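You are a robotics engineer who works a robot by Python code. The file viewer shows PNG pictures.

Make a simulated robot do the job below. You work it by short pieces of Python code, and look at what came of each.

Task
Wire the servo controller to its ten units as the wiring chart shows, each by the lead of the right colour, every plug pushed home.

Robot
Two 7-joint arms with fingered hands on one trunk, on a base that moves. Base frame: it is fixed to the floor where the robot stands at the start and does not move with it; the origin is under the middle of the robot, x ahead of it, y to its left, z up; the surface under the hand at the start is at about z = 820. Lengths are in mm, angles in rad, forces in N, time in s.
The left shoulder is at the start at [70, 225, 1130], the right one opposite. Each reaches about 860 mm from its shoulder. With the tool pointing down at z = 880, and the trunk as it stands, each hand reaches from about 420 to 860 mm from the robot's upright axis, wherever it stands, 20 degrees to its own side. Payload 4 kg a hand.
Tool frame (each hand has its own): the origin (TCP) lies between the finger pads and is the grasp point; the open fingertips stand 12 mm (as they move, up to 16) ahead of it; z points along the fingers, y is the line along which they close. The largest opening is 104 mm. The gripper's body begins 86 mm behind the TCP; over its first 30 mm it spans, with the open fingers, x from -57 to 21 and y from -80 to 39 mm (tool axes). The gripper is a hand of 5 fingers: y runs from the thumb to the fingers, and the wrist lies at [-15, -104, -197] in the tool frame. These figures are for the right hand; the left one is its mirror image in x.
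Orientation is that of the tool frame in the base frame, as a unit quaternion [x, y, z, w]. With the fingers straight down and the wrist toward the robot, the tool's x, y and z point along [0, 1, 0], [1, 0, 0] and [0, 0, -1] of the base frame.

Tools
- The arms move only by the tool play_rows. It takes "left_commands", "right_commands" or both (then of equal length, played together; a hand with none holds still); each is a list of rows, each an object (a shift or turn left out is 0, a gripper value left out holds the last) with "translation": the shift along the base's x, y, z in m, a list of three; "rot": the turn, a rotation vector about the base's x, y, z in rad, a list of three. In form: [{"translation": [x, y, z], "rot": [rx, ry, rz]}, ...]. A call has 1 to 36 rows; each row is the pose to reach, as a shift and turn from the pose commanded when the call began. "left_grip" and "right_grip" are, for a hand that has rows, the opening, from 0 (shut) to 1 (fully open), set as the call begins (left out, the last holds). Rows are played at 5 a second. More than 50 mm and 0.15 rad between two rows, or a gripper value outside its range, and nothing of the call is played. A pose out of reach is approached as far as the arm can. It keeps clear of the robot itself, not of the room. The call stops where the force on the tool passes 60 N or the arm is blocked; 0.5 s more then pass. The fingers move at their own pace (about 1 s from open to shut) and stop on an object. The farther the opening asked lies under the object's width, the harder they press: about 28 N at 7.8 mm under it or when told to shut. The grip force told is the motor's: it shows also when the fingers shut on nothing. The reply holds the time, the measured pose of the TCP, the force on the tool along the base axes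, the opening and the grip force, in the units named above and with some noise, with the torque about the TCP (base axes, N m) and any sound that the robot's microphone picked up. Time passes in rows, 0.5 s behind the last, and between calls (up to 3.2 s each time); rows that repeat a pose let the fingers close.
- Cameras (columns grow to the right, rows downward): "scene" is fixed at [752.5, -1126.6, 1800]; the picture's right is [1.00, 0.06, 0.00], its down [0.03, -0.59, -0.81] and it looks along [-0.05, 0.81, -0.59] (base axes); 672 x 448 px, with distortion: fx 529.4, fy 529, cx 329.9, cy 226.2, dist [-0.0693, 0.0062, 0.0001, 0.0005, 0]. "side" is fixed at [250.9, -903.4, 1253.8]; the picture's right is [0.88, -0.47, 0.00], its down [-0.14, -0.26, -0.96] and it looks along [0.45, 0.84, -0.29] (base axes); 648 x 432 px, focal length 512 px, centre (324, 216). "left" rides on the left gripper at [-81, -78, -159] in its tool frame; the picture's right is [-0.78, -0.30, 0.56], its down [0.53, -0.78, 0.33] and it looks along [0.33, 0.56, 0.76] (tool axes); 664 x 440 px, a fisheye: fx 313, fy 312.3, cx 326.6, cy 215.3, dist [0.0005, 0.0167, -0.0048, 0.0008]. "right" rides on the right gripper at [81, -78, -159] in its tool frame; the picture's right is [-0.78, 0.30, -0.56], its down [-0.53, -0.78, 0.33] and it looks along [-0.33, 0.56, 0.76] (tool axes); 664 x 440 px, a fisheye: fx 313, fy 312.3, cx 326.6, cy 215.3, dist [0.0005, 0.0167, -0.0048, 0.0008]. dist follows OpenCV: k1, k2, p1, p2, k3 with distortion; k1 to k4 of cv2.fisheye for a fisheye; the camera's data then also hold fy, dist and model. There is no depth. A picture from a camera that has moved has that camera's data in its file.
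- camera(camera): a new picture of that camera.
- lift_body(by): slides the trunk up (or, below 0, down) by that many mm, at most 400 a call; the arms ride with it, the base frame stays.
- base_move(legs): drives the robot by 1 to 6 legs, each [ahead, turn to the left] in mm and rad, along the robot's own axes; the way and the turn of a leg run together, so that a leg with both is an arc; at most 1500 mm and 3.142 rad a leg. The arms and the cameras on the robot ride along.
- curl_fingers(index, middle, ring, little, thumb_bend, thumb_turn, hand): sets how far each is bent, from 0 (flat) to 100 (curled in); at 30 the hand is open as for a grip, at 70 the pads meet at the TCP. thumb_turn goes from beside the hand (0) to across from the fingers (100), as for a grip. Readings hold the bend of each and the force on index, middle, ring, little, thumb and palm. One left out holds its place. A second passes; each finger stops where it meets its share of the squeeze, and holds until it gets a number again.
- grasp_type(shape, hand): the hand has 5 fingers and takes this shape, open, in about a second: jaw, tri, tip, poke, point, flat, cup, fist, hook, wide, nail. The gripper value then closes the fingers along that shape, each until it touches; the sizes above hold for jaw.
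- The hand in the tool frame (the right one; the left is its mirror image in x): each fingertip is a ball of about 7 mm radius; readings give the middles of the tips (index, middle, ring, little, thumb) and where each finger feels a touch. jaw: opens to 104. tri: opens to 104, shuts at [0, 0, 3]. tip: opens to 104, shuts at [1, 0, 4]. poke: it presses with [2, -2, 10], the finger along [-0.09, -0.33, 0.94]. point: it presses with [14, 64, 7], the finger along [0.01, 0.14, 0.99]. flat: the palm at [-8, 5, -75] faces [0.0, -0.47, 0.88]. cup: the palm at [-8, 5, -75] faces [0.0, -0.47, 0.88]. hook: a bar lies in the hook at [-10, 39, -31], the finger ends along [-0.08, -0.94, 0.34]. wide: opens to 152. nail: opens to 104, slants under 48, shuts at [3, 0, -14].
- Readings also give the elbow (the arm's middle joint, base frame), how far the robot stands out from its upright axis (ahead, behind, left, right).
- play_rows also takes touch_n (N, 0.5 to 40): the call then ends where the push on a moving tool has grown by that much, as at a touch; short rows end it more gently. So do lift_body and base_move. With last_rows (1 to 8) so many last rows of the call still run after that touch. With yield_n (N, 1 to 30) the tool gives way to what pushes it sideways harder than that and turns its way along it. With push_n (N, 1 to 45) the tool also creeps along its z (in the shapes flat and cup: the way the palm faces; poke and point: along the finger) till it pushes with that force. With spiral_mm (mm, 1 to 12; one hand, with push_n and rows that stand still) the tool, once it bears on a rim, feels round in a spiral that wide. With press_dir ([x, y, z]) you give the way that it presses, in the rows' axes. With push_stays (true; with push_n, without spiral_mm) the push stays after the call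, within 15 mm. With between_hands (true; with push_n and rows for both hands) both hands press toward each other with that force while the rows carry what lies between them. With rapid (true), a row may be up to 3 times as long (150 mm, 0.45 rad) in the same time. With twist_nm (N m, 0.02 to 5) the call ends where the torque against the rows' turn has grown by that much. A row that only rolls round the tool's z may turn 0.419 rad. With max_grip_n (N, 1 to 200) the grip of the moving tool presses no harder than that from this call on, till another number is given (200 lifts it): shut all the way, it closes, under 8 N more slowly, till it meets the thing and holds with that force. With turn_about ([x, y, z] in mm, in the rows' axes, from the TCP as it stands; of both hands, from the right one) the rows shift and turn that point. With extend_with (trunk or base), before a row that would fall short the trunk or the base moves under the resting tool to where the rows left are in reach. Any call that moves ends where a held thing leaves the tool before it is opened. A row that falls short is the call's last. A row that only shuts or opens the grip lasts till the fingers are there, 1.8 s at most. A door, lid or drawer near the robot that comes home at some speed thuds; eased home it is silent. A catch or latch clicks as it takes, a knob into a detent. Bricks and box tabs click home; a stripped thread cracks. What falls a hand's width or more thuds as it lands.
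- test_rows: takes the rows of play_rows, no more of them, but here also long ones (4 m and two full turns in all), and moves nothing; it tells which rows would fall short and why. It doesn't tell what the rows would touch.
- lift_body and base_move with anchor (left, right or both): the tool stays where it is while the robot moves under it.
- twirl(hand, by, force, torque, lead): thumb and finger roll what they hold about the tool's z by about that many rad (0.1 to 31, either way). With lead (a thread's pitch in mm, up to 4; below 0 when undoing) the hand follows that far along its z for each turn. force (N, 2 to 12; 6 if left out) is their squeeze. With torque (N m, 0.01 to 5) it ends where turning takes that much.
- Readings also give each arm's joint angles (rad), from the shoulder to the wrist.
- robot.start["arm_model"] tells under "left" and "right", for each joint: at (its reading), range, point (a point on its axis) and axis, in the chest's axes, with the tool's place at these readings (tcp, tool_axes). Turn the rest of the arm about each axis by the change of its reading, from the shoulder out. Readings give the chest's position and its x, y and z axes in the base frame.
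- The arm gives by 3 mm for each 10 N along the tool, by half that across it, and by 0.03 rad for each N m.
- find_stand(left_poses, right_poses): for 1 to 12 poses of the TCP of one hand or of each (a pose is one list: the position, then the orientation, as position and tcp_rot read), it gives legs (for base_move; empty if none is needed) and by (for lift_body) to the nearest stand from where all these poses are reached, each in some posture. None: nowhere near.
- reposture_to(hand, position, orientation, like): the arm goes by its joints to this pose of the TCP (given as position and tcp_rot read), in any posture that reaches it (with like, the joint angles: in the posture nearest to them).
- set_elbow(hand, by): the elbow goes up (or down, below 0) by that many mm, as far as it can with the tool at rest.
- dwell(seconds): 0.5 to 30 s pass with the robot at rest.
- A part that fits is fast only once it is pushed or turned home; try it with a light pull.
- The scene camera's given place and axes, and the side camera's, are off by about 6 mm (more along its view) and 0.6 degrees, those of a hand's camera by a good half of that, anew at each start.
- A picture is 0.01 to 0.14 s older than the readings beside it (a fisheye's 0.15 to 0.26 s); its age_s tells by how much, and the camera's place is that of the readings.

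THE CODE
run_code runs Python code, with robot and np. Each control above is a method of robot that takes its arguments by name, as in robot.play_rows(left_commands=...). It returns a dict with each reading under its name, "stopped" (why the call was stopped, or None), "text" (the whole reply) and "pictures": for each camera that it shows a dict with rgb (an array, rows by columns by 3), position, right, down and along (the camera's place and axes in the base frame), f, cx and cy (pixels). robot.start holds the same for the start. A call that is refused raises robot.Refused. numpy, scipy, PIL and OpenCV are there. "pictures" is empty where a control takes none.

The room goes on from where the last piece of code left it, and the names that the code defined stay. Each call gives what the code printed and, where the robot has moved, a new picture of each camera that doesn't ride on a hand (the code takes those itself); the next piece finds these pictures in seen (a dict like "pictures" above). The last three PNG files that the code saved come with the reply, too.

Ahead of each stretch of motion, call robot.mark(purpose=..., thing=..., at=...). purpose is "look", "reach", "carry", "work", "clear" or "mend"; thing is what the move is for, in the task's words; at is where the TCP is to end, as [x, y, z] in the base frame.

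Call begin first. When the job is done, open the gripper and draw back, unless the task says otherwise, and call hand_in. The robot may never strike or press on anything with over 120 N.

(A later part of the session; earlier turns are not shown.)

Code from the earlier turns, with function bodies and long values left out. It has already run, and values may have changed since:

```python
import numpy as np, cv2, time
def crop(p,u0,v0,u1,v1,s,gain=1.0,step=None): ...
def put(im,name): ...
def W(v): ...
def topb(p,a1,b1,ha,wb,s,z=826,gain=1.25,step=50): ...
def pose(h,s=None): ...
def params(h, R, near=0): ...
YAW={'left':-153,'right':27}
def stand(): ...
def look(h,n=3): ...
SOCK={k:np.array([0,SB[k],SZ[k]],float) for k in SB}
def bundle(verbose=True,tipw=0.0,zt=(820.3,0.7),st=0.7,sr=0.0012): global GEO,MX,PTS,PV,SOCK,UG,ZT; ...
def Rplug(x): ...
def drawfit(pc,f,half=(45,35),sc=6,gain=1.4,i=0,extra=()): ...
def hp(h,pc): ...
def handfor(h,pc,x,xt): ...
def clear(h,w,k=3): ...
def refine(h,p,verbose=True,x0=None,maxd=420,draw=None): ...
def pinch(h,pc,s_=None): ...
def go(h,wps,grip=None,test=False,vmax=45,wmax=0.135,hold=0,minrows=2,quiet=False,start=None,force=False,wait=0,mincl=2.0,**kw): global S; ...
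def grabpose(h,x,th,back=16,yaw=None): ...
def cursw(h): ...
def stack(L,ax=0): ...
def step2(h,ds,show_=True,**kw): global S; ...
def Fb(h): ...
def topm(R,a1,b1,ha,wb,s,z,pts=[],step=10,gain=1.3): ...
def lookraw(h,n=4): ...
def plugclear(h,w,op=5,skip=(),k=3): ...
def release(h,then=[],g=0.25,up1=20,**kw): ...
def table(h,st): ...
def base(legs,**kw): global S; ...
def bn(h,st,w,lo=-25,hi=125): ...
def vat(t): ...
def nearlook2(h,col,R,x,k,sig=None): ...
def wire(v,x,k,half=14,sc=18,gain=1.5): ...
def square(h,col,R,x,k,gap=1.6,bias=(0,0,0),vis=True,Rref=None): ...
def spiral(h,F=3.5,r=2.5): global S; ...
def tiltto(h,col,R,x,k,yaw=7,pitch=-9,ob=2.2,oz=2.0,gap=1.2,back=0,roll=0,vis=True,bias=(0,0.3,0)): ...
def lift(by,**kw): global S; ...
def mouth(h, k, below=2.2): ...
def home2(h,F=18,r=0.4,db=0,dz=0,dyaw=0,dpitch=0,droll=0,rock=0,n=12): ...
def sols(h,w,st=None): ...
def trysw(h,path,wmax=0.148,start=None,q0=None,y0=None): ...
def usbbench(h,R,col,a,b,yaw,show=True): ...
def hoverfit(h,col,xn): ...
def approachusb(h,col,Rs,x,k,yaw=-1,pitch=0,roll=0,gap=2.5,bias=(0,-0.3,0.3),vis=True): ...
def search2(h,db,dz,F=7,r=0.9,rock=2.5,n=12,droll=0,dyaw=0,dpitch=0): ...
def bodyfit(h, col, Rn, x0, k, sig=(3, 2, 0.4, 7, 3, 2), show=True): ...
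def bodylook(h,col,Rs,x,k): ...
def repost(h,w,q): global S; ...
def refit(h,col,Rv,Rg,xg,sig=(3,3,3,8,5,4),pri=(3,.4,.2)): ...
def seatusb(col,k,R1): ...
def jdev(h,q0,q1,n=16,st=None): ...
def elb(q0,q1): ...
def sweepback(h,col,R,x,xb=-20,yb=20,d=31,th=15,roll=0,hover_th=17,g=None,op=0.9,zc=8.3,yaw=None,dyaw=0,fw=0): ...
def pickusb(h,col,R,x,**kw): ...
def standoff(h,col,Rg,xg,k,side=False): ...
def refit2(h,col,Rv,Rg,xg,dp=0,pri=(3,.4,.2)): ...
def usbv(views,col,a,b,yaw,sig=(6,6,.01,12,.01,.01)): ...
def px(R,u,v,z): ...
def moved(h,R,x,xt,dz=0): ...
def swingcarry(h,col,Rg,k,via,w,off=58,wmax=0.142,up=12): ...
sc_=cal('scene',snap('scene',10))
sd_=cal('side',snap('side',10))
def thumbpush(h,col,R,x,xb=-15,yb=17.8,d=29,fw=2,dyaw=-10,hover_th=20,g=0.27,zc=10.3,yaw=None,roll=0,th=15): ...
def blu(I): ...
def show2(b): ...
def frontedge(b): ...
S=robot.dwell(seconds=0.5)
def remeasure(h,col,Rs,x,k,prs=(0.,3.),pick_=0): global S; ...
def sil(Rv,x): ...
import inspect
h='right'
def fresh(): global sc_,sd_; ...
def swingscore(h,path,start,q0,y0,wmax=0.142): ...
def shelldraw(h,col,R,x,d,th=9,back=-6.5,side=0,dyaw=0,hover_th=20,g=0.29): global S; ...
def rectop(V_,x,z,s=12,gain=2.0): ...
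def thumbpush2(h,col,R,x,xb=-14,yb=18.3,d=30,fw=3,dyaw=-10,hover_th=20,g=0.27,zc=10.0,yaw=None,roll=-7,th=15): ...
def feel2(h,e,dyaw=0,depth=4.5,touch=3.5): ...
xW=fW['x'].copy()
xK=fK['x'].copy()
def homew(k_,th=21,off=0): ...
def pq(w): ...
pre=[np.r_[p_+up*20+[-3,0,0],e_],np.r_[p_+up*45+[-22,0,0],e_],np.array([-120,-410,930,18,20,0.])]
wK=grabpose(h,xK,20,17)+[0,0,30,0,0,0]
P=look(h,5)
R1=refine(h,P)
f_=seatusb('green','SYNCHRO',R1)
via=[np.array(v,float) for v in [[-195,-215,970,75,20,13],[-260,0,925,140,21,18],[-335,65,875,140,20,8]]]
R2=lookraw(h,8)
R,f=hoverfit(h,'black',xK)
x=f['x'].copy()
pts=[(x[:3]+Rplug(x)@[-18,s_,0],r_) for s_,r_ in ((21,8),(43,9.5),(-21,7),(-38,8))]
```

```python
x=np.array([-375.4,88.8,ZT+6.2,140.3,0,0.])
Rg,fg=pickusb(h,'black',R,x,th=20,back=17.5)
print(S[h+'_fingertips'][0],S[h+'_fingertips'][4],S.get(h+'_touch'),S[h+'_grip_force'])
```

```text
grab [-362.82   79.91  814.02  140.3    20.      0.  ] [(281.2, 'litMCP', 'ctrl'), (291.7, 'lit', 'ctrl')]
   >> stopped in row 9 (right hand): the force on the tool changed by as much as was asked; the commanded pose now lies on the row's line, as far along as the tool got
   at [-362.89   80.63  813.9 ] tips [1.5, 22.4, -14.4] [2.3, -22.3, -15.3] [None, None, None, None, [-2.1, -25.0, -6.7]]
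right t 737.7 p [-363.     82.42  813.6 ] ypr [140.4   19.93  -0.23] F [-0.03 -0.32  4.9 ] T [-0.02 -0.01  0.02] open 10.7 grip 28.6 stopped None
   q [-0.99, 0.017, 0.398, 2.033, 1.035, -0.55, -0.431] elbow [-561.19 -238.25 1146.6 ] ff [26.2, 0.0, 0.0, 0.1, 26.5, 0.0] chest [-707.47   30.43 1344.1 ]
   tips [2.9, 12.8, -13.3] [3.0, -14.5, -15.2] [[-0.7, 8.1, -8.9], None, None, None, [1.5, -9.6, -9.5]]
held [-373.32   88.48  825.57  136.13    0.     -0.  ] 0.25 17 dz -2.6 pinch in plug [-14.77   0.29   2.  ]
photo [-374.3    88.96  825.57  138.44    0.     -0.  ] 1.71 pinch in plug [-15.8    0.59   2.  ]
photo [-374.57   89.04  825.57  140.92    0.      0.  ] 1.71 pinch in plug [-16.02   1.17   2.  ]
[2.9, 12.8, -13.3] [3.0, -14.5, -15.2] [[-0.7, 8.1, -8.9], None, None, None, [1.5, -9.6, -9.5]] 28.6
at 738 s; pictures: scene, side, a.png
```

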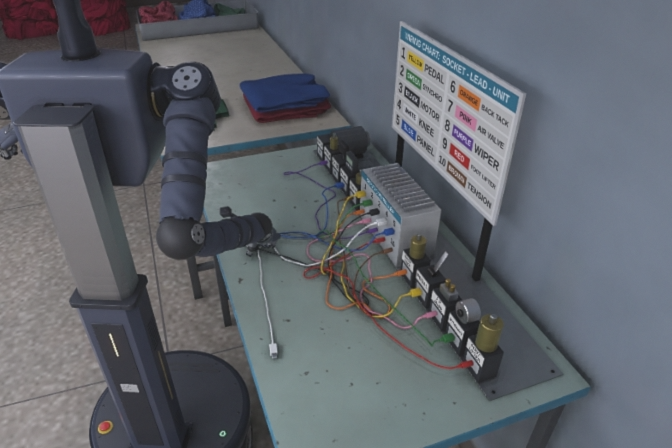

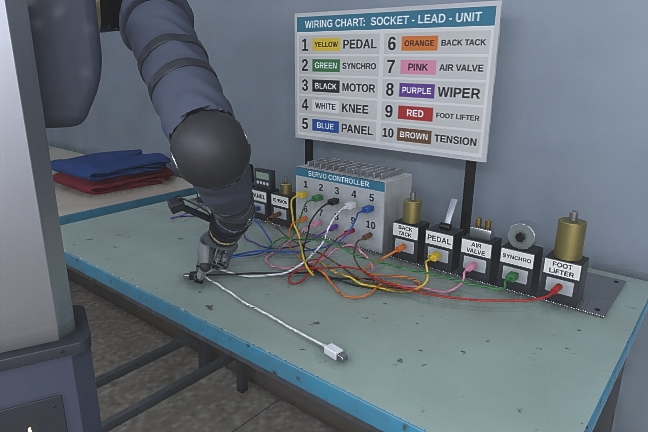

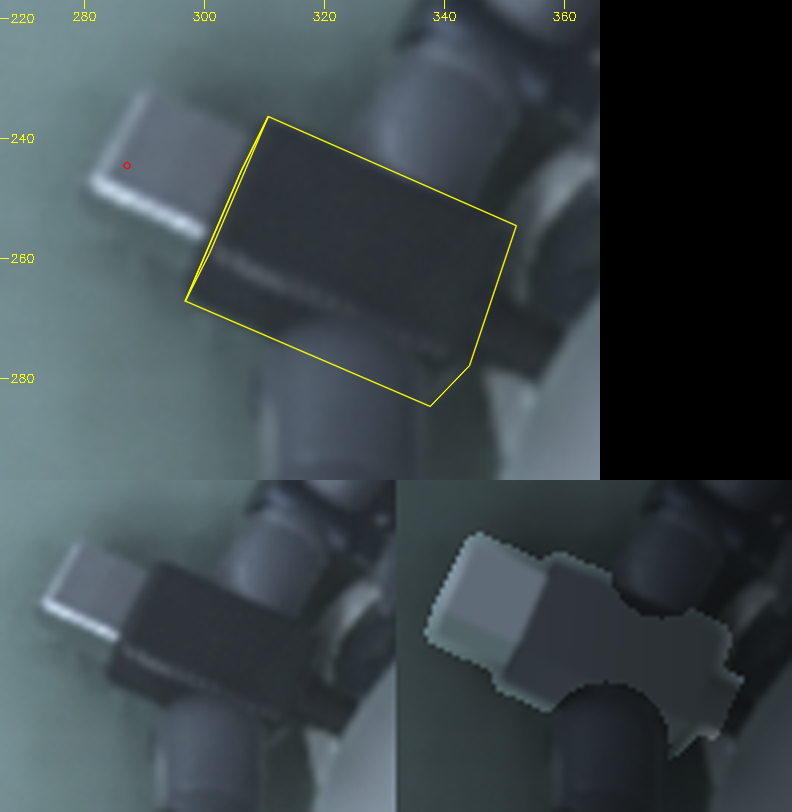

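```python
k='MOTOR'; sk=SOCK[k]; fg['x'][3]=138.8
w=handfor(h,Rg,fg['x'],[sk[0]-58,sk[1],sk[2],0,0,0]); print(w,YAW[h],clear(h,w+[57,0,0,0,0,0],3),plugclear(h,w+[57,0,0,0,0,0],10))
def after(L_,dh):
    s=stand(); h0=np.radians(s[2]); d=np.radians(dh); return (s[0]+L_*(np.sin(h0+d)-np.sin(h0))/d,s[1]-L_*(np.cos(h0+d)-np.cos(h0))/d,s[2]+dh,s[3])
for L_ in (170,190,210):
  for dh in (8,12,16):
    st_=after(L_,dh)
    print(L_,dh,np.round(st_[:3]),'W2',[bn(h,st_,grabpose(h,xW,21,18)+[0,0,z_,0,0,0],lo=0,hi=70) for z_ in (0,40)],'KNEE',[bn(h,st_,homew('KNEE',off=o),lo=-5,hi=30) for o in (-4,58)],'MOTOR',[bn(h,st_,w+[58-o,0,0,0,0,0],lo=-5,hi=30) for o in (-4,58)])
st=hp(h,Rg); up_=[np.r_[st[0]+[0,0,12],params(h,st[1],YAW[h])]]
for via in ([[-335,85,865,130,20,6],[-250,100,930,70,20,8]],[[-330,90,865,130,20,8],[-220,110,940,50,20,5]]):
    via=[np.array(v,float) for v in via]; o_,Pm=trysw(h,up_+via,wmax=0.135); print([round(v[2]) for v in o_[::3]])
```

```text
[-77.19 516.51 844.91   1.45  19.88  -0.18] 140.41469690756895 [(10.7, 'tipT', 'MOTOR'), (10.9, 'thIP', 'MOTOR'), (13.4, 'idxPIP', 'MOTOR')] [(40.0, 'iPIP', 'WIPER'), (40.9, 'iDIP', 'WIPER'), (53.0, 'mid', 'WIPER')]
170 8 [-655.  192.   76.] W2 [0.41, 0.3] KNEE [0.28, 0.19] MOTOR [0.3, 0.16]
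170 12 [-660.  193.   80.] W2 [0.41, 0.33] KNEE [0.31, 0.22] MOTOR [0.29, 0.16]
170 16 [-666.  195.   84.] W2 [0.31, 0.37] KNEE [0.34, 0.26] MOTOR [0.3, 0.17]
190 8 [-649.  211.   76.] W2 [0.43, 0.34] KNEE [0.29, 0.21] MOTOR [0.26, 0.14]
190 12 [-655.  213.   80.] W2 [0.34, 0.38] KNEE [0.33, 0.24] MOTOR [0.26, 0.14]
190 16 [-661.  214.   84.] W2 [0.07, 0.36] KNEE [0.36, 0.28] MOTOR [0.27, 0.16]
210 8 [-642.  230.   76.] W2 [0.37, 0.39] KNEE [0.31, 0.23] MOTOR [0.23, 0.12]
210 12 [-649.  232.   80.] W2 [0.1, 0.39] KNEE [0.34, 0.27] MOTOR [0.24, 0.13]
210 16 [-657.  233.   84.] W2 [-9, 0.18] KNEE [0.38, 0.31] MOTOR [0.26, 0.15]
12 [0.14 0.   1.79 0.06 1.87 0.77 2.1 ] err 9 end [-0.5  -0.4   0.7   2.45 -0.1  -1.24  0.9 ] clr (201.5, 'idxPIP', 'ctrl') dq 0.19 every row is in reach
[1153, 1120, 1088, 1067]
15 [0.14 0.   1.79 0.08 1.87 0.63 1.78] err 9 end [-0.32 -0.4   0.63  2.4  -0.5  -1.38  1.22] clr (182.2, 'idxPIP', 'ctrl') dq 0.2 every row is in reach
[1153, 1113, 1081, 1059, 1048]
at 738 s; pictures: scene, side
```

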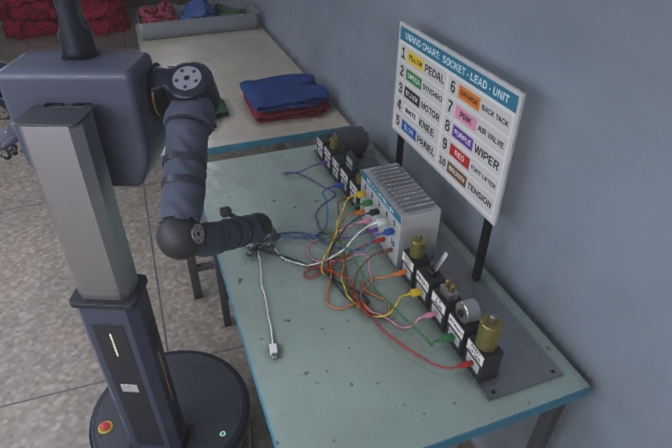

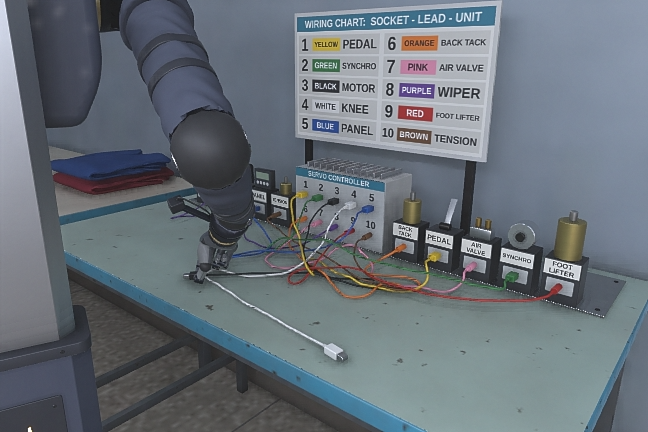

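```python
via=[np.array(v,float) for v in [[-328,88,862,130,20,8],[-195,125,930,45,20,3]]]
robot.mark(purpose='carry',thing='black plug to the MOTOR unit',at=W(w[:3]+[58,0,0]).tolist())
go(h,up_+via,start=st,wmax=0.135); print(cursw(h)[0])
fresh(); put(stack([crop(sd_,150,150,480,370,3.6,1.15,50)]),'a.png'); print(S[h+'_fingertips'][0],S[h+'_fingertips'][4])
```

```text
right t 741.4 p [-194.88  124.82  928.8 ] ypr [44.89 19.96  2.85] F [-0.05  0.13  0.3 ] T [ 0.03  0.02 -0.03] open 10.0 grip 12.2 stopped None
   q [-0.438, 0.093, 0.318, 2.288, -0.435, -1.676, 1.772] elbow [-482.34 -113.86 1035.7 ] ff [13.9, 0.0, 0.0, 0.0, 14.1, 0.1] chest [-708.09   31.02 1342.8 ]
20
[2.9, 12.8, -13.3] [1.6, -14.6, -14.4]
at 742 s; pictures: scene, side, a.png
```

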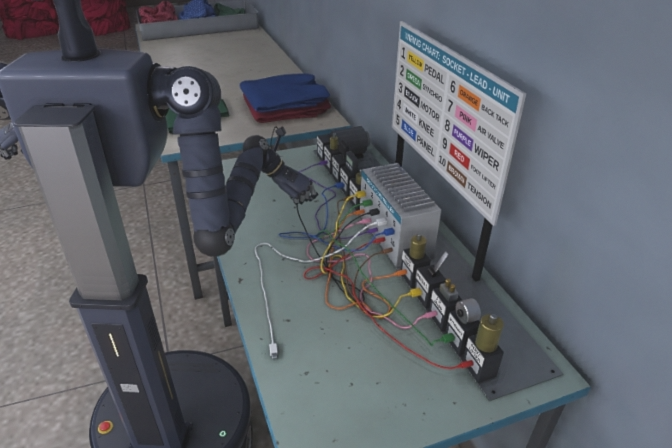

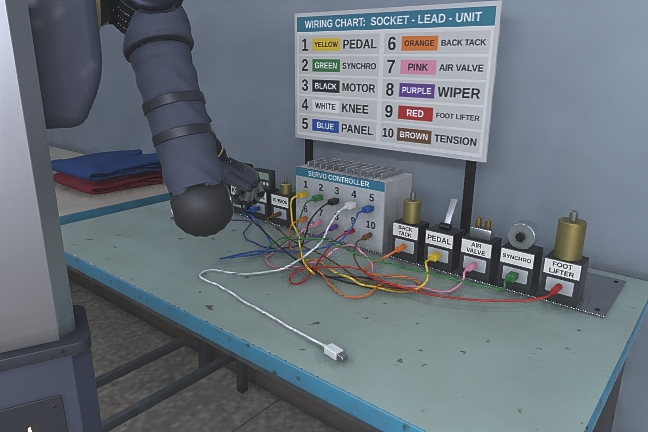

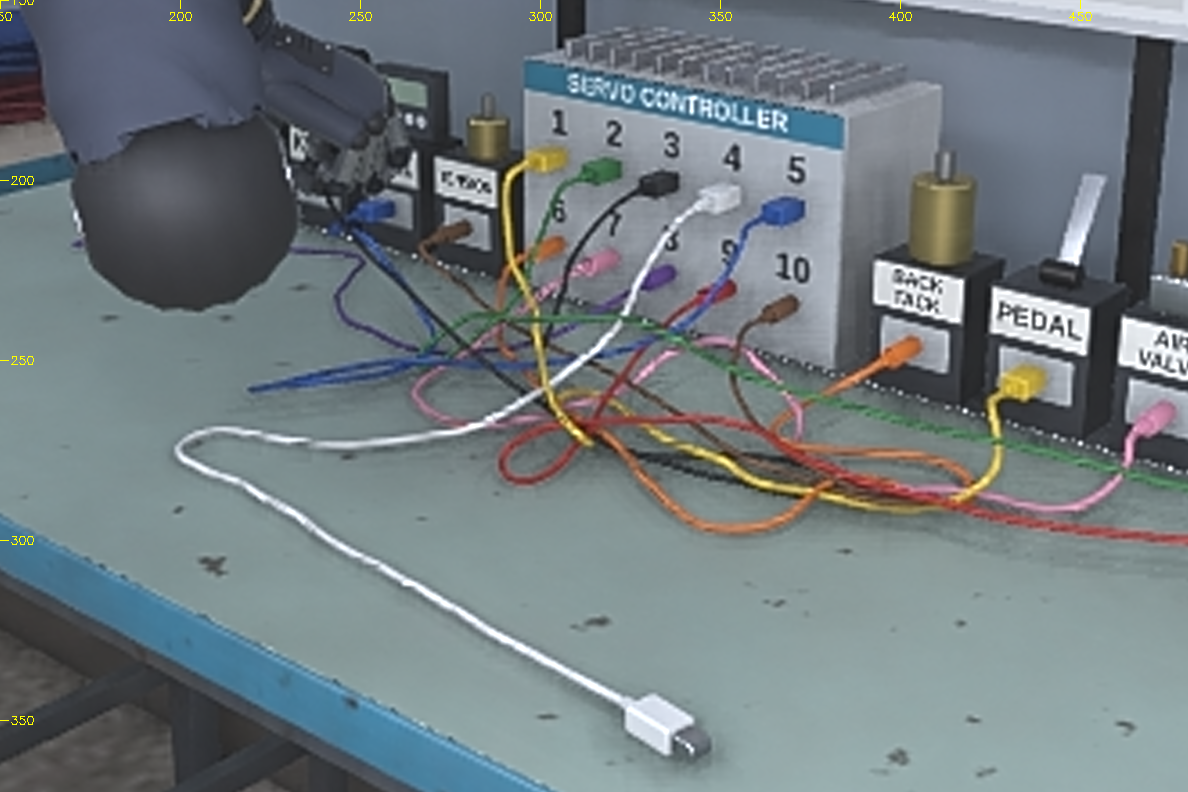

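```python
base([[170,float(np.radians(13))]],touch_n=4)
print(S[h+'_fingertips'][0],S[h+'_fingertips'][4],Fb(h))
fresh(); Rm=lookraw(h,5)
put(stack([crop(sd_,150,150,480,370,3.6,1.15,50)]),'a.png'); put(np.hstack([crop(Rg,265,205,385,305,4.4,1.8,20),crop(Rm,265,205,385,305,4.4,1.8,20),crop(Rm,0,0,664,440,1,1.3,100)]),'b.png')
```

```text
stand [-661.2  201.2   81.2 1341.7] None
right t 746.0 p [-182.67  411.42  929.6 ] ypr [58.27 19.81  2.77] F [ 0.21  0.24 -0.1 ] T [-0.   -0.01  0.01] open 10.0 grip 12.8 stopped None
   q [-0.438, 0.091, 0.318, 2.288, -0.435, -1.676, 1.768] elbow [-411.5   109.95 1037.7 ] ff [13.8, 0.0, 0.0, 0.0, 13.8, 0.0] chest [-661.18  201.22 1341.7 ]
[2.9, 12.8, -13.3] [1.6, -14.1, -13.7] [ 0.21  0.24 -0.1 ]
at 747 s; pictures: scene, side, a.png, b.png
```

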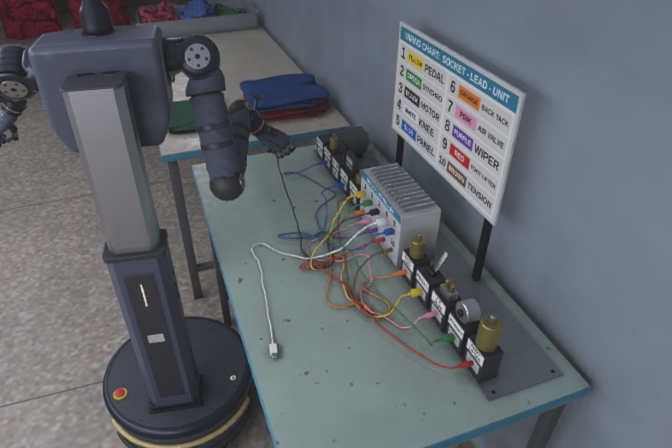

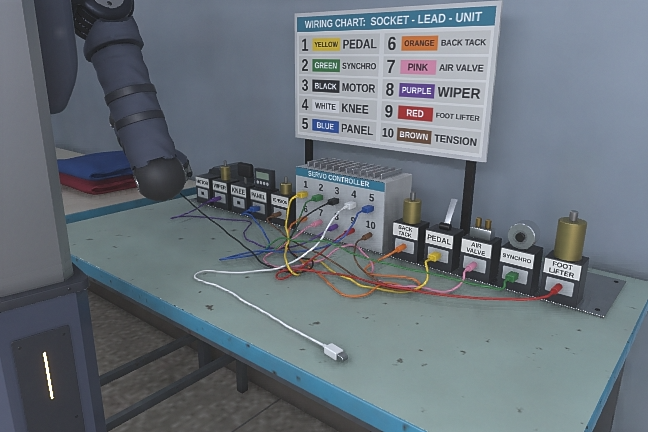

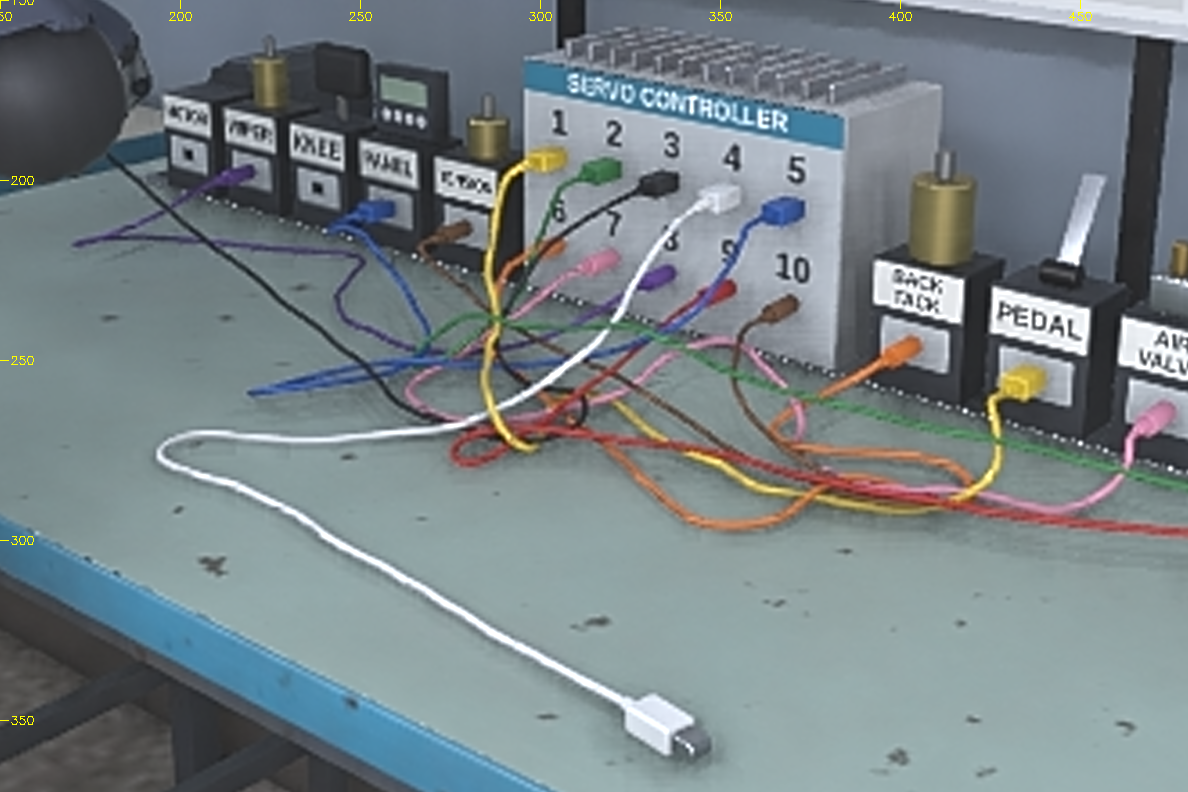

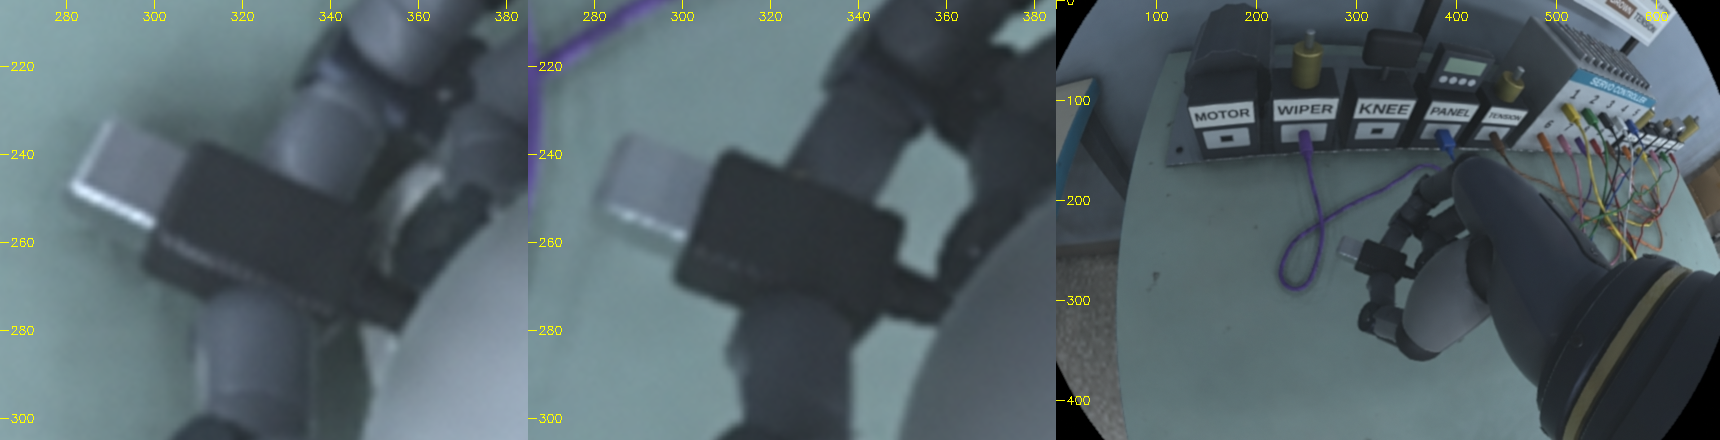

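```python
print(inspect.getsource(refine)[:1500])
P=look(h,4); Rm=refine(h,P); Rm['S']=P['S']; stm=hp(h,Rm); print(stm[0],pose(h)[0])
w2=w+[-2,0,1,-4,0,0]
trysw(h,[np.array([-135,490,885,20,20,1.]),w2,w2+[60,0,0,0,0,0]],wmax=0.13)
```

```text
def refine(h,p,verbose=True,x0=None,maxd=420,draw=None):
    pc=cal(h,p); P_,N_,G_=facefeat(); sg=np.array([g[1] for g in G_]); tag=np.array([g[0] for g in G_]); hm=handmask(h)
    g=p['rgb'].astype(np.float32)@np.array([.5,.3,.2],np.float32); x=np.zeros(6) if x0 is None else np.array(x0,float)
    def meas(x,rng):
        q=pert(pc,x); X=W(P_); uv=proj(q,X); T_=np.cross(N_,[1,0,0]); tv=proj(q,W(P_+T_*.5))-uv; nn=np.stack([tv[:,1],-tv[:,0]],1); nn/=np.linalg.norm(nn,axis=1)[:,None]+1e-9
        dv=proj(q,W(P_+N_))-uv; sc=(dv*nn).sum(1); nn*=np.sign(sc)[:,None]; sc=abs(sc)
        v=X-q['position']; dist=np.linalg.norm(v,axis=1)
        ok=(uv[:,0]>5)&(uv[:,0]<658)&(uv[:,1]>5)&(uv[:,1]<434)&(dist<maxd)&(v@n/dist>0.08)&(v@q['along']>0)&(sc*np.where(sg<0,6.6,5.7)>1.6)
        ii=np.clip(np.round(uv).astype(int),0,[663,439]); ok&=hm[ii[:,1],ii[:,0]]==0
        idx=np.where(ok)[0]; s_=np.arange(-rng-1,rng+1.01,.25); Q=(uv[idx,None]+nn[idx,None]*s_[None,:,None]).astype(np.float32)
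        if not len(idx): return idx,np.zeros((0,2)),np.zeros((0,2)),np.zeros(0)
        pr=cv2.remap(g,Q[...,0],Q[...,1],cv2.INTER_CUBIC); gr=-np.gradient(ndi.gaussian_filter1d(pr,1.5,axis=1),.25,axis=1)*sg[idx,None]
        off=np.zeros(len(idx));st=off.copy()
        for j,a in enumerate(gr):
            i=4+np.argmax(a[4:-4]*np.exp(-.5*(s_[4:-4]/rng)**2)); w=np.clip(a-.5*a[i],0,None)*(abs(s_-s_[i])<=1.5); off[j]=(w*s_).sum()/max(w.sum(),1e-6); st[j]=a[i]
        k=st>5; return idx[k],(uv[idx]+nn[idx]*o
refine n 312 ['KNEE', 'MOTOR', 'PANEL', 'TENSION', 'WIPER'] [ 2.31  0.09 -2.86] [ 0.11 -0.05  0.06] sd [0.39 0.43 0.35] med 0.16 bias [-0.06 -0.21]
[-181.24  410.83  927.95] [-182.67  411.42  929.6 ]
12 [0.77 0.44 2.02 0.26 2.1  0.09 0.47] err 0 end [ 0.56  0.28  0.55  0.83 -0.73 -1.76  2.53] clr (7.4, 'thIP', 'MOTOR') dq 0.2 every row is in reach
at 747 s; pictures: scene, side
```

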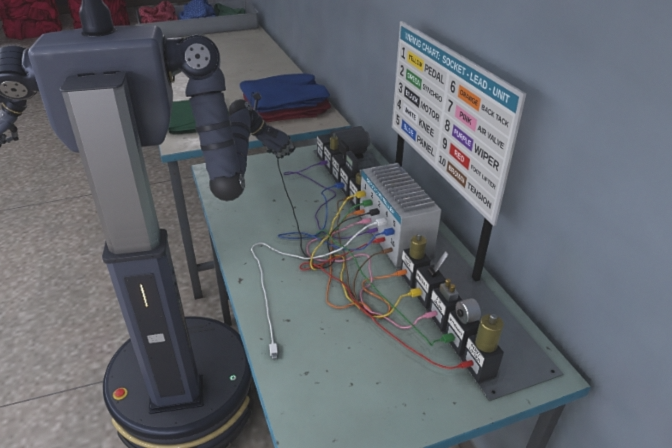

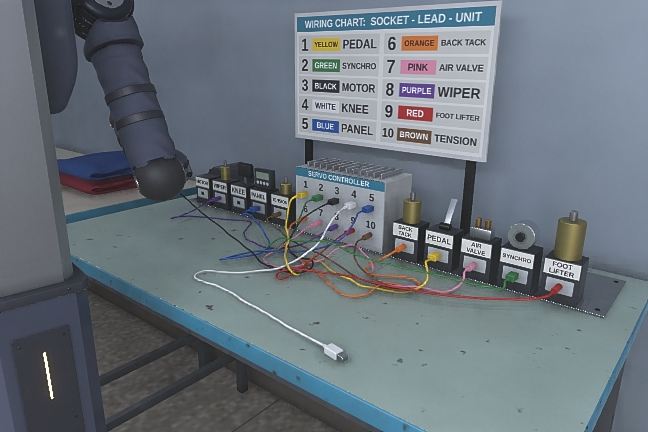

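```python
go(h,[np.array([-135,490,885,20,20,1.]),w2],start=stm,wmax=0.13,hold=2,touch_n=4); print(cursw(h)[0])
Rs,fs=standoff(h,'black',Rg,fg['x'],k)
fresh(); put(crop(sd_,150,150,620,340,3,1.15,50),'c.png')
```

```text
right t 754.1 p [-80.07 516.27 847.7 ] ypr [-2.94 19.71 -0.33] F [-0.15  0.17 -0.6 ] T [ 0.01 -0.01 -0.02] open 10.0 grip 12.4 stopped None
   q [0.45, 0.154, 0.501, 1.068, -0.731, -1.888, 2.548] elbow [-350.17  379.94 1058.9 ] ff [12.8, 0.0, 0.1, 0.0, 13.0, 0.1] chest [-661.15  200.77 1342.  ]
-5
refine n 206 ['KNEE', 'MOTOR', 'PANEL', 'WIPER'] [ 1.69  0.35 -1.22] [ 0.11 -0.04 -0.08] sd [0.25 0.26 0.42] med 0.14 bias [-0.02  0.1 ]
rigid [-64.25 516.61 858.89  -4.38  -0.09   0.01] 
photo [-64.02 516.56 857.63  -4.43  -0.91   2.95] sd [0.03 0.06 0.1  0.14 0.23 0.3 ] 1.5 pinch in plug [-16.44   0.59   2.08] was [-15.79   0.69   2.  ]
sock [ -5.49 516.66 857.31] tips [2.9, 12.8, -13.3] [1.6, -14.1, -13.7] [[1.5, 7.4, -10.3], None, None, None, [1.5, -10.4, -10.6]]
at 754 s; pictures: scene, side, a.png, b.png, c.png
```

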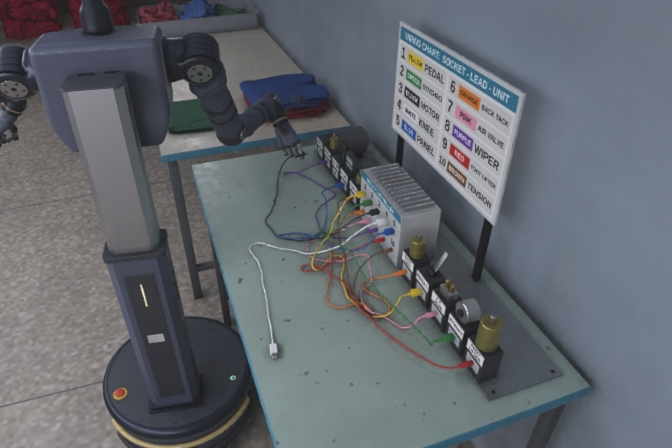

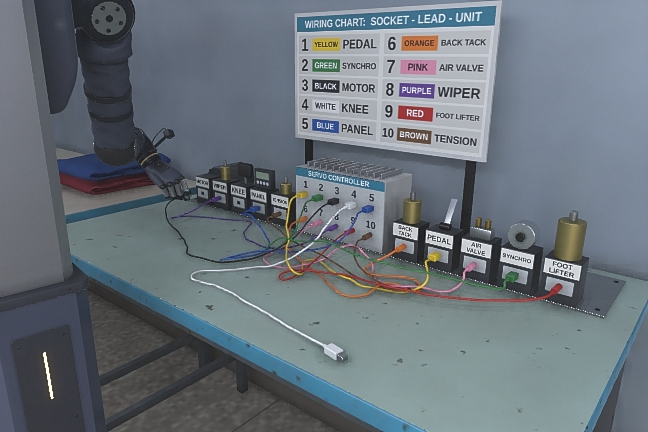

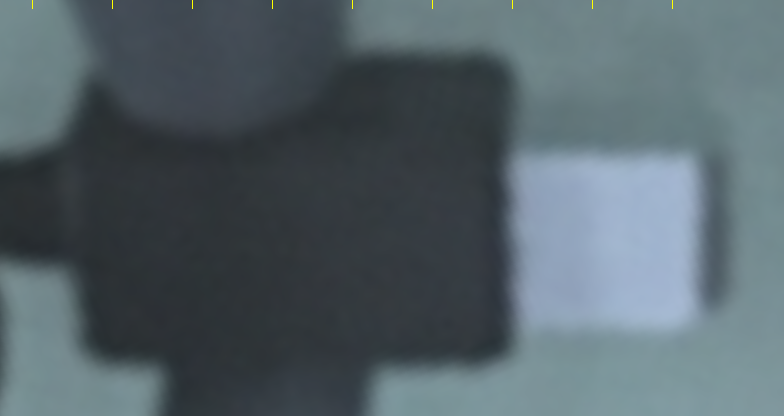

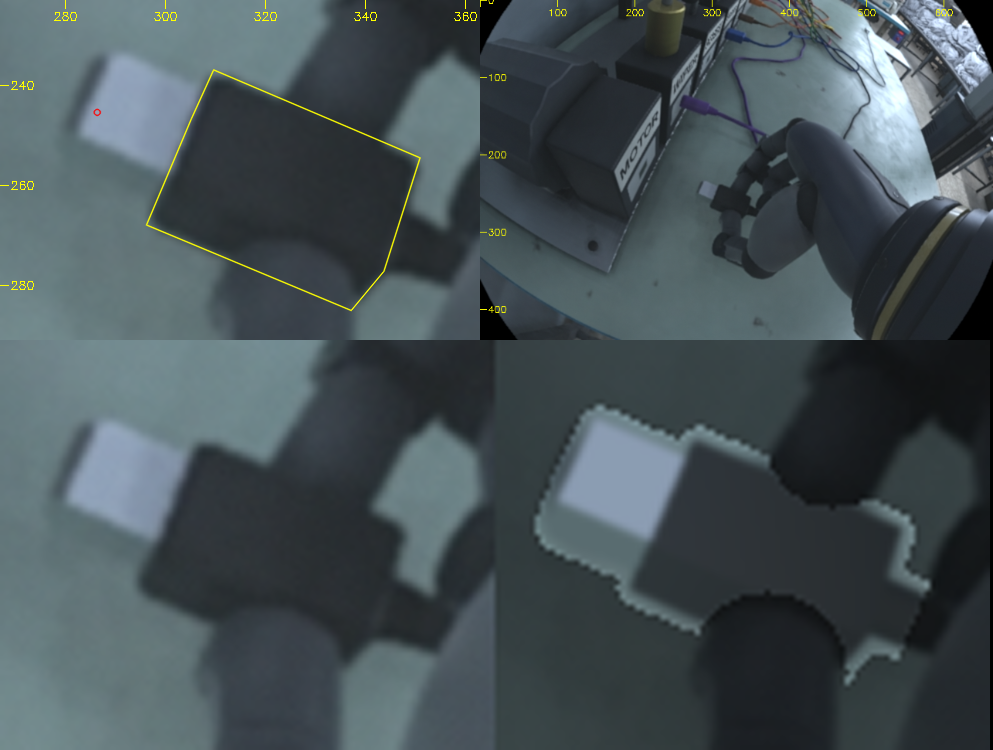

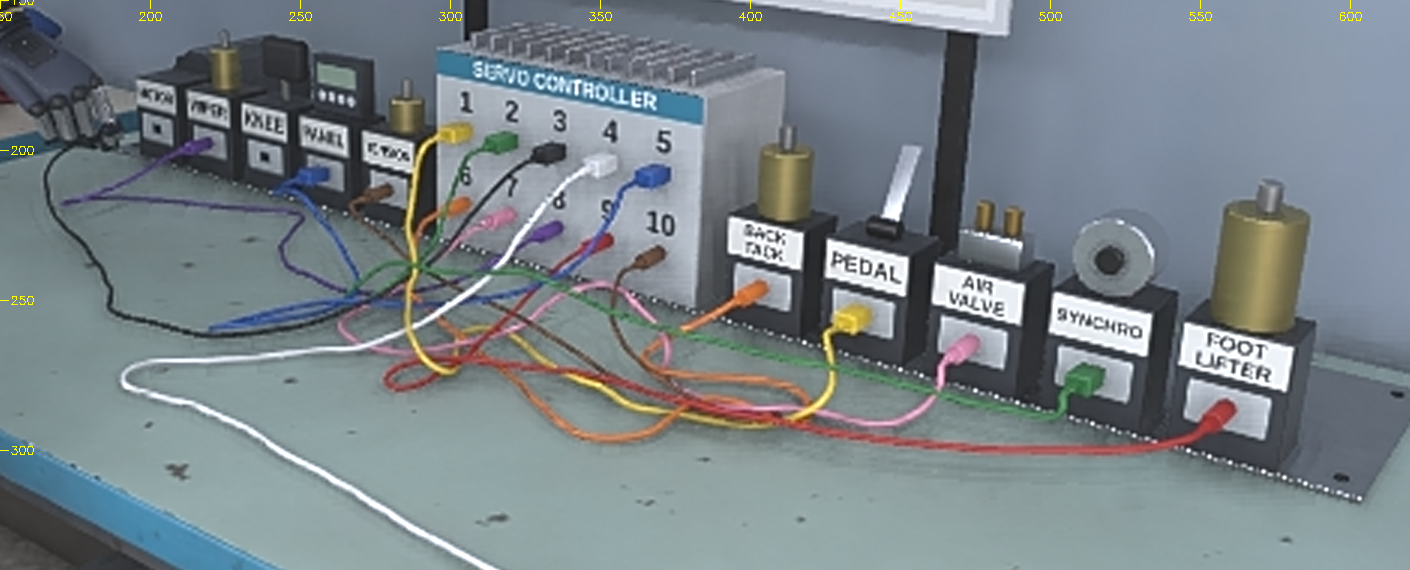

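```python
fs=refit2(h,'black',Rs,Rg,fg['x'],dp=-0.5)
OFFP=Rplug(fs['x']).T@(pinch(h,Rs,Rs['S'])-fs['x'][:3])
Rn,fn,en=approachusb(h,'black',Rs,fs['x'],k,yaw=-1.8,pitch=0.3,gap=3.2,bias=(0,-0.3,0.3))
print(en,S[h+'_fingertips'][0],S[h+'_fingertips'][4])
```

```text
photo [-63.98 516.29 857.54  -4.75  -0.59   0.01] 1.59 pinch in plug [-16.49   0.65   2.3 ]
to [-34.49 517.22 846.33   0.02  20.68  -0.21] home clearance [(9.6, 'thIP', 'MOTOR'), (9.6, 'tipT', 'MOTOR')] [(41.4, 'iPIP', 'WIPER'), (41.9, 'iDIP', 'WIPER')]
{'MOTORl': -0.3, 'MOTORr': -0.7, 'WIPERr': -1.1}
right t 756.0 p [-38.47 515.24 848.9 ] ypr [ 0.28 20.86 -0.42] F [0.22 0.01 0.  ] T [ 0.01 -0.01  0.  ] open 10.0 grip 11.8 stopped None
   q [0.478, 0.23, 0.501, 0.977, -0.719, -1.801, 2.505] elbow [-320.9  386.2 1068.3] ff [12.8, 0.1, 0.1, 0.1, 12.8, 0.1] chest [-661.19  200.68 1342.  ]
near [ 2.97  0.04 -1.12] [ 0.07  0.03 -0.04] sd [0.27 0.21 0.26] {'KNEEf': 0.2, 'MOTORf': -0.17, 'MOTORl': 0.2, 'MOTORr': -0.07, 'WIPERf': -0.04, 'WIPERr': -0.14} table 11 0.34
rigid [-21.57 515.47 859.2   -1.61   0.41  -0.  ] [-4.09 -1.53  1.97] 
fit   [-21.71 515.42 858.83  -1.37   0.1    1.33] 1.5 2222 tip-socket [-4.22 -1.53  1.55]
[-4.22 -1.53  1.55] [2.9, 12.8, -13.3] [1.6, -14.1, -13.7]
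at 756 s; pictures: scene, side, b.png
```

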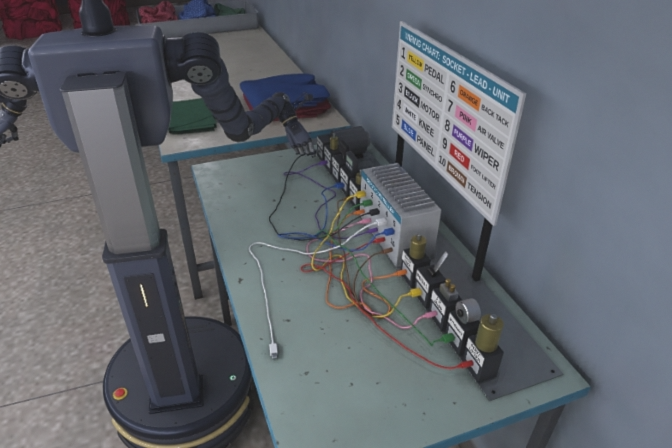

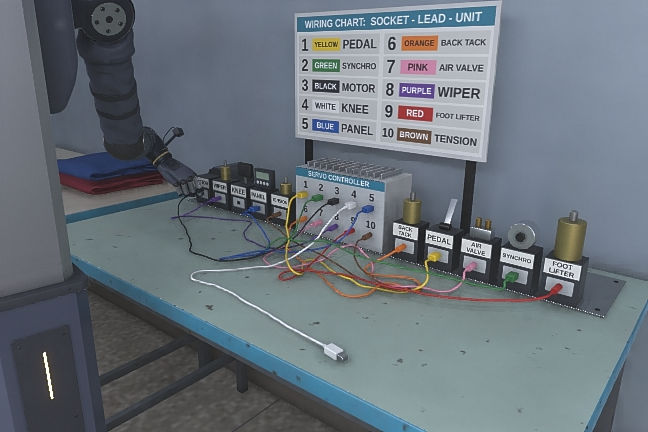

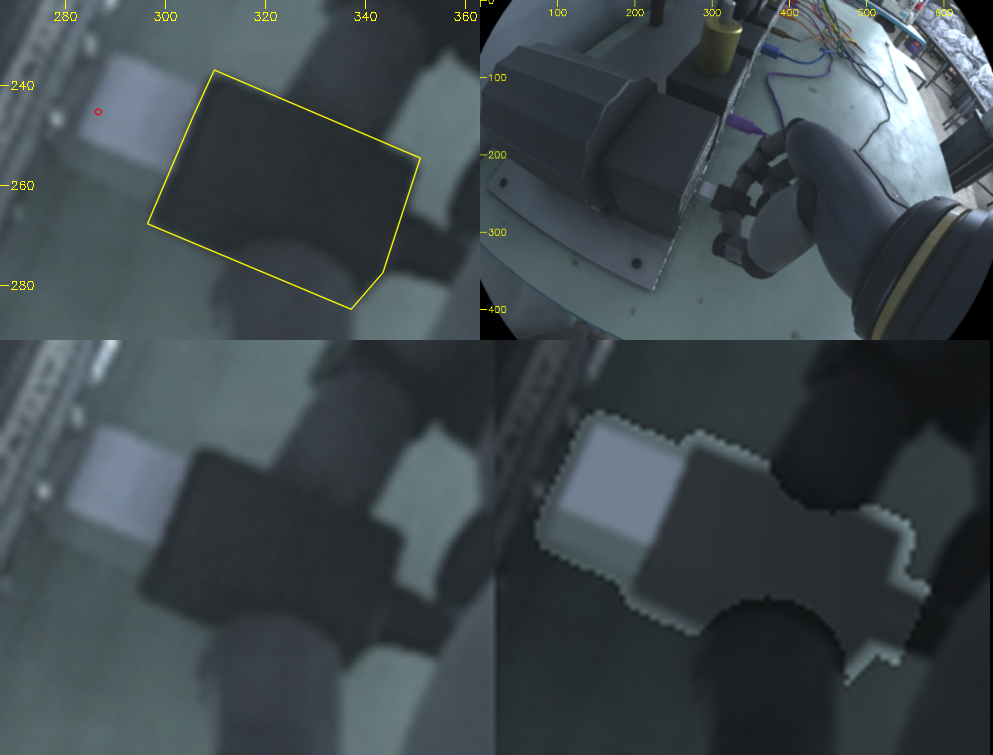

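```python
robot.mark(purpose='work',thing='push the black plug into the MOTOR socket',at=W(pose(h)[0]+[15,1.3,-1.4]).tolist())
step2(h,[[1.0,0.7,-0.8],[2.0,1.25,-1.4],[2.0,1.25,-1.4]])
Rn2,fn2,en2=nearlook2(h,'black',Rs,fs['x'],k)
```

```text
right t 756.7 p [-37.03 516.58 846.1 ] ypr [ 0.28 20.86 -0.42] F [ 0.05 -0.13 -0.2 ] T [-0.02  0.04  0.  ] open 10.0 grip 12.4 stopped None
   q [0.485, 0.234, 0.501, 0.955, -0.717, -1.791, 2.512] elbow [-320.69  385.68 1068.4 ] ff [12.8, 0.1, 0.0, 0.1, 12.9, 0.0] chest [-661.15  200.77 1342.  ]
   tips [2.9, 12.8, -13.3] [1.6, -14.1, -13.7] [[1.1, 6.9, -10.4], None, None, None, [2.7, -9.8, -11.2]]
near [ 1.32  1.03 -1.29] [ 0.09 -0.02 -0.05] sd [0.37 0.2  0.26] {'KNEEf': -0.02, 'MOTORf': -0.79, 'MOTORl': 0.12, 'MOTORr': -0.06, 'WIPERf': 0.23, 'WIPERr': -0.05} table 10 0.33
rigid [-21.16 516.08 857.81  -1.6    0.46  -0.  ] [-3.67 -0.92  0.6 ] 
fit   [-21.24 516.09 857.51  -1.35   0.05   1.29] 1.6 2225 tip-socket [-3.75 -0.86  0.21]
at 757 s; pictures: scene, side, b.png
```

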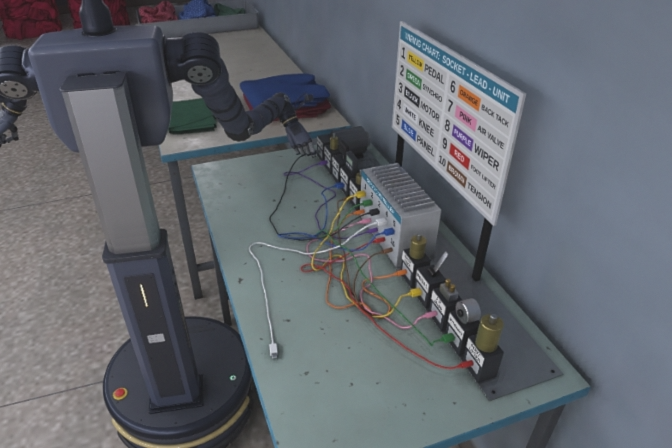

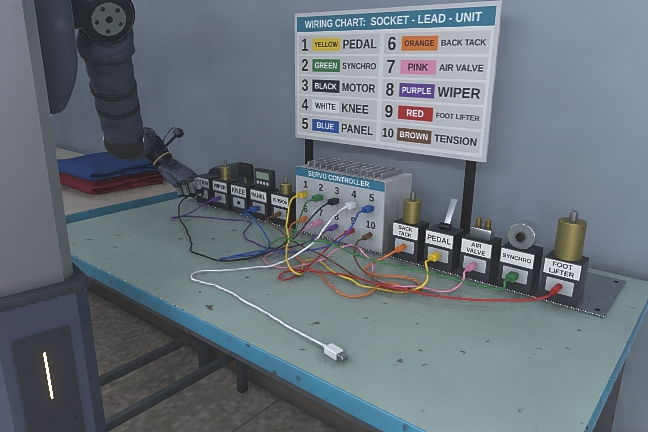

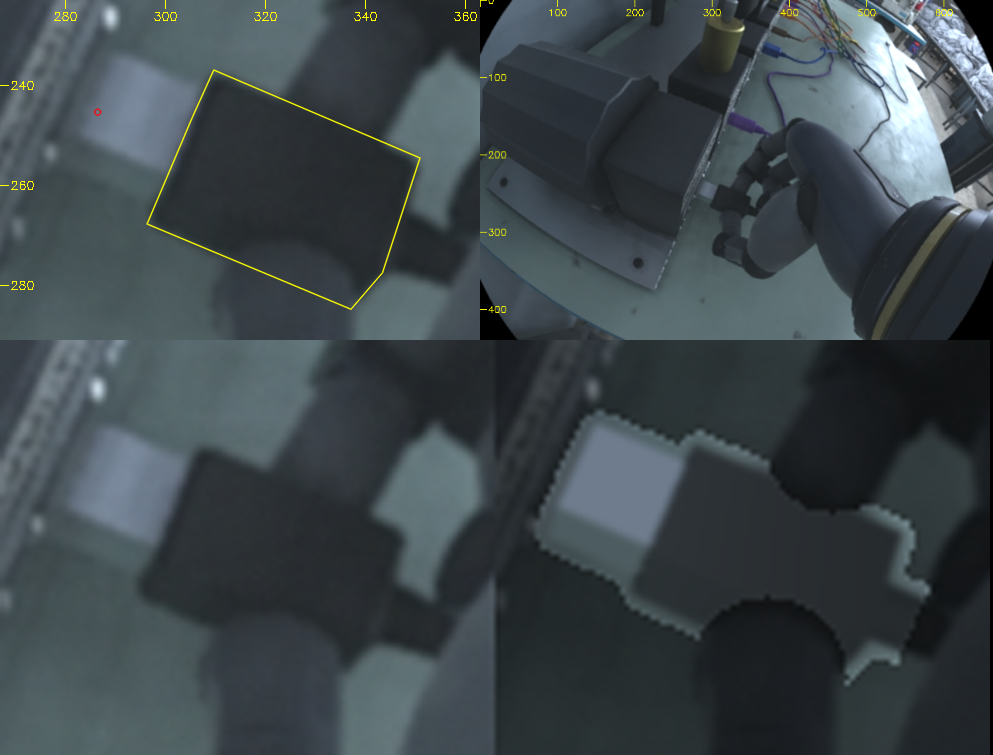

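```python
search2(h,0.4,0.0,F=5.5,r=0.8,rock=2,n=12)
Rn3,f3,e3=bodylook(h,'black',Rs,fs['x'],k); mouth(h,k)
```

```text
right t 759.5 p [-30.68 516.17 844.9 ] ypr [ 0.39 20.5  -0.48] F [-5.31 -1.   -1.8 ] T [ 0.03 -0.04  0.01] open 9.7 grip 28.1 stopped None
   q [0.503, 0.248, 0.504, 0.92, -0.716, -1.778, 2.51] elbow [-312.78  388.95 1075.9 ] ff [26.3, 0.0, 0.0, 0.0, 24.9, 0.0] chest [-661.49  200.48 1344.  ]
   tips [2.9, 12.8, -13.3] [1.2, -15.5, -14.4] [[-0.3, 7.1, -9.2], None, None, None, [0.7, -9.5, -10.3]]
rigid tip-socket [ 1.55  0.08 -1.02]
body [-17.18 516.78 856.24  -2.89  -1.42   2.24] sd [0.03 0.08 0.16 0.14 0.26 0.59] 1.04 tip-socket [ 0.29 -0.49 -1.36] pinch in plug [-15.7    1.35   1.99]
   F [-5.31 -1.   -1.8 ] mouth moment [ 16. -28.  28.] (+b: socket wants nose down; +z: wants nose left)
at 759 s; pictures: scene, side, b.png
```

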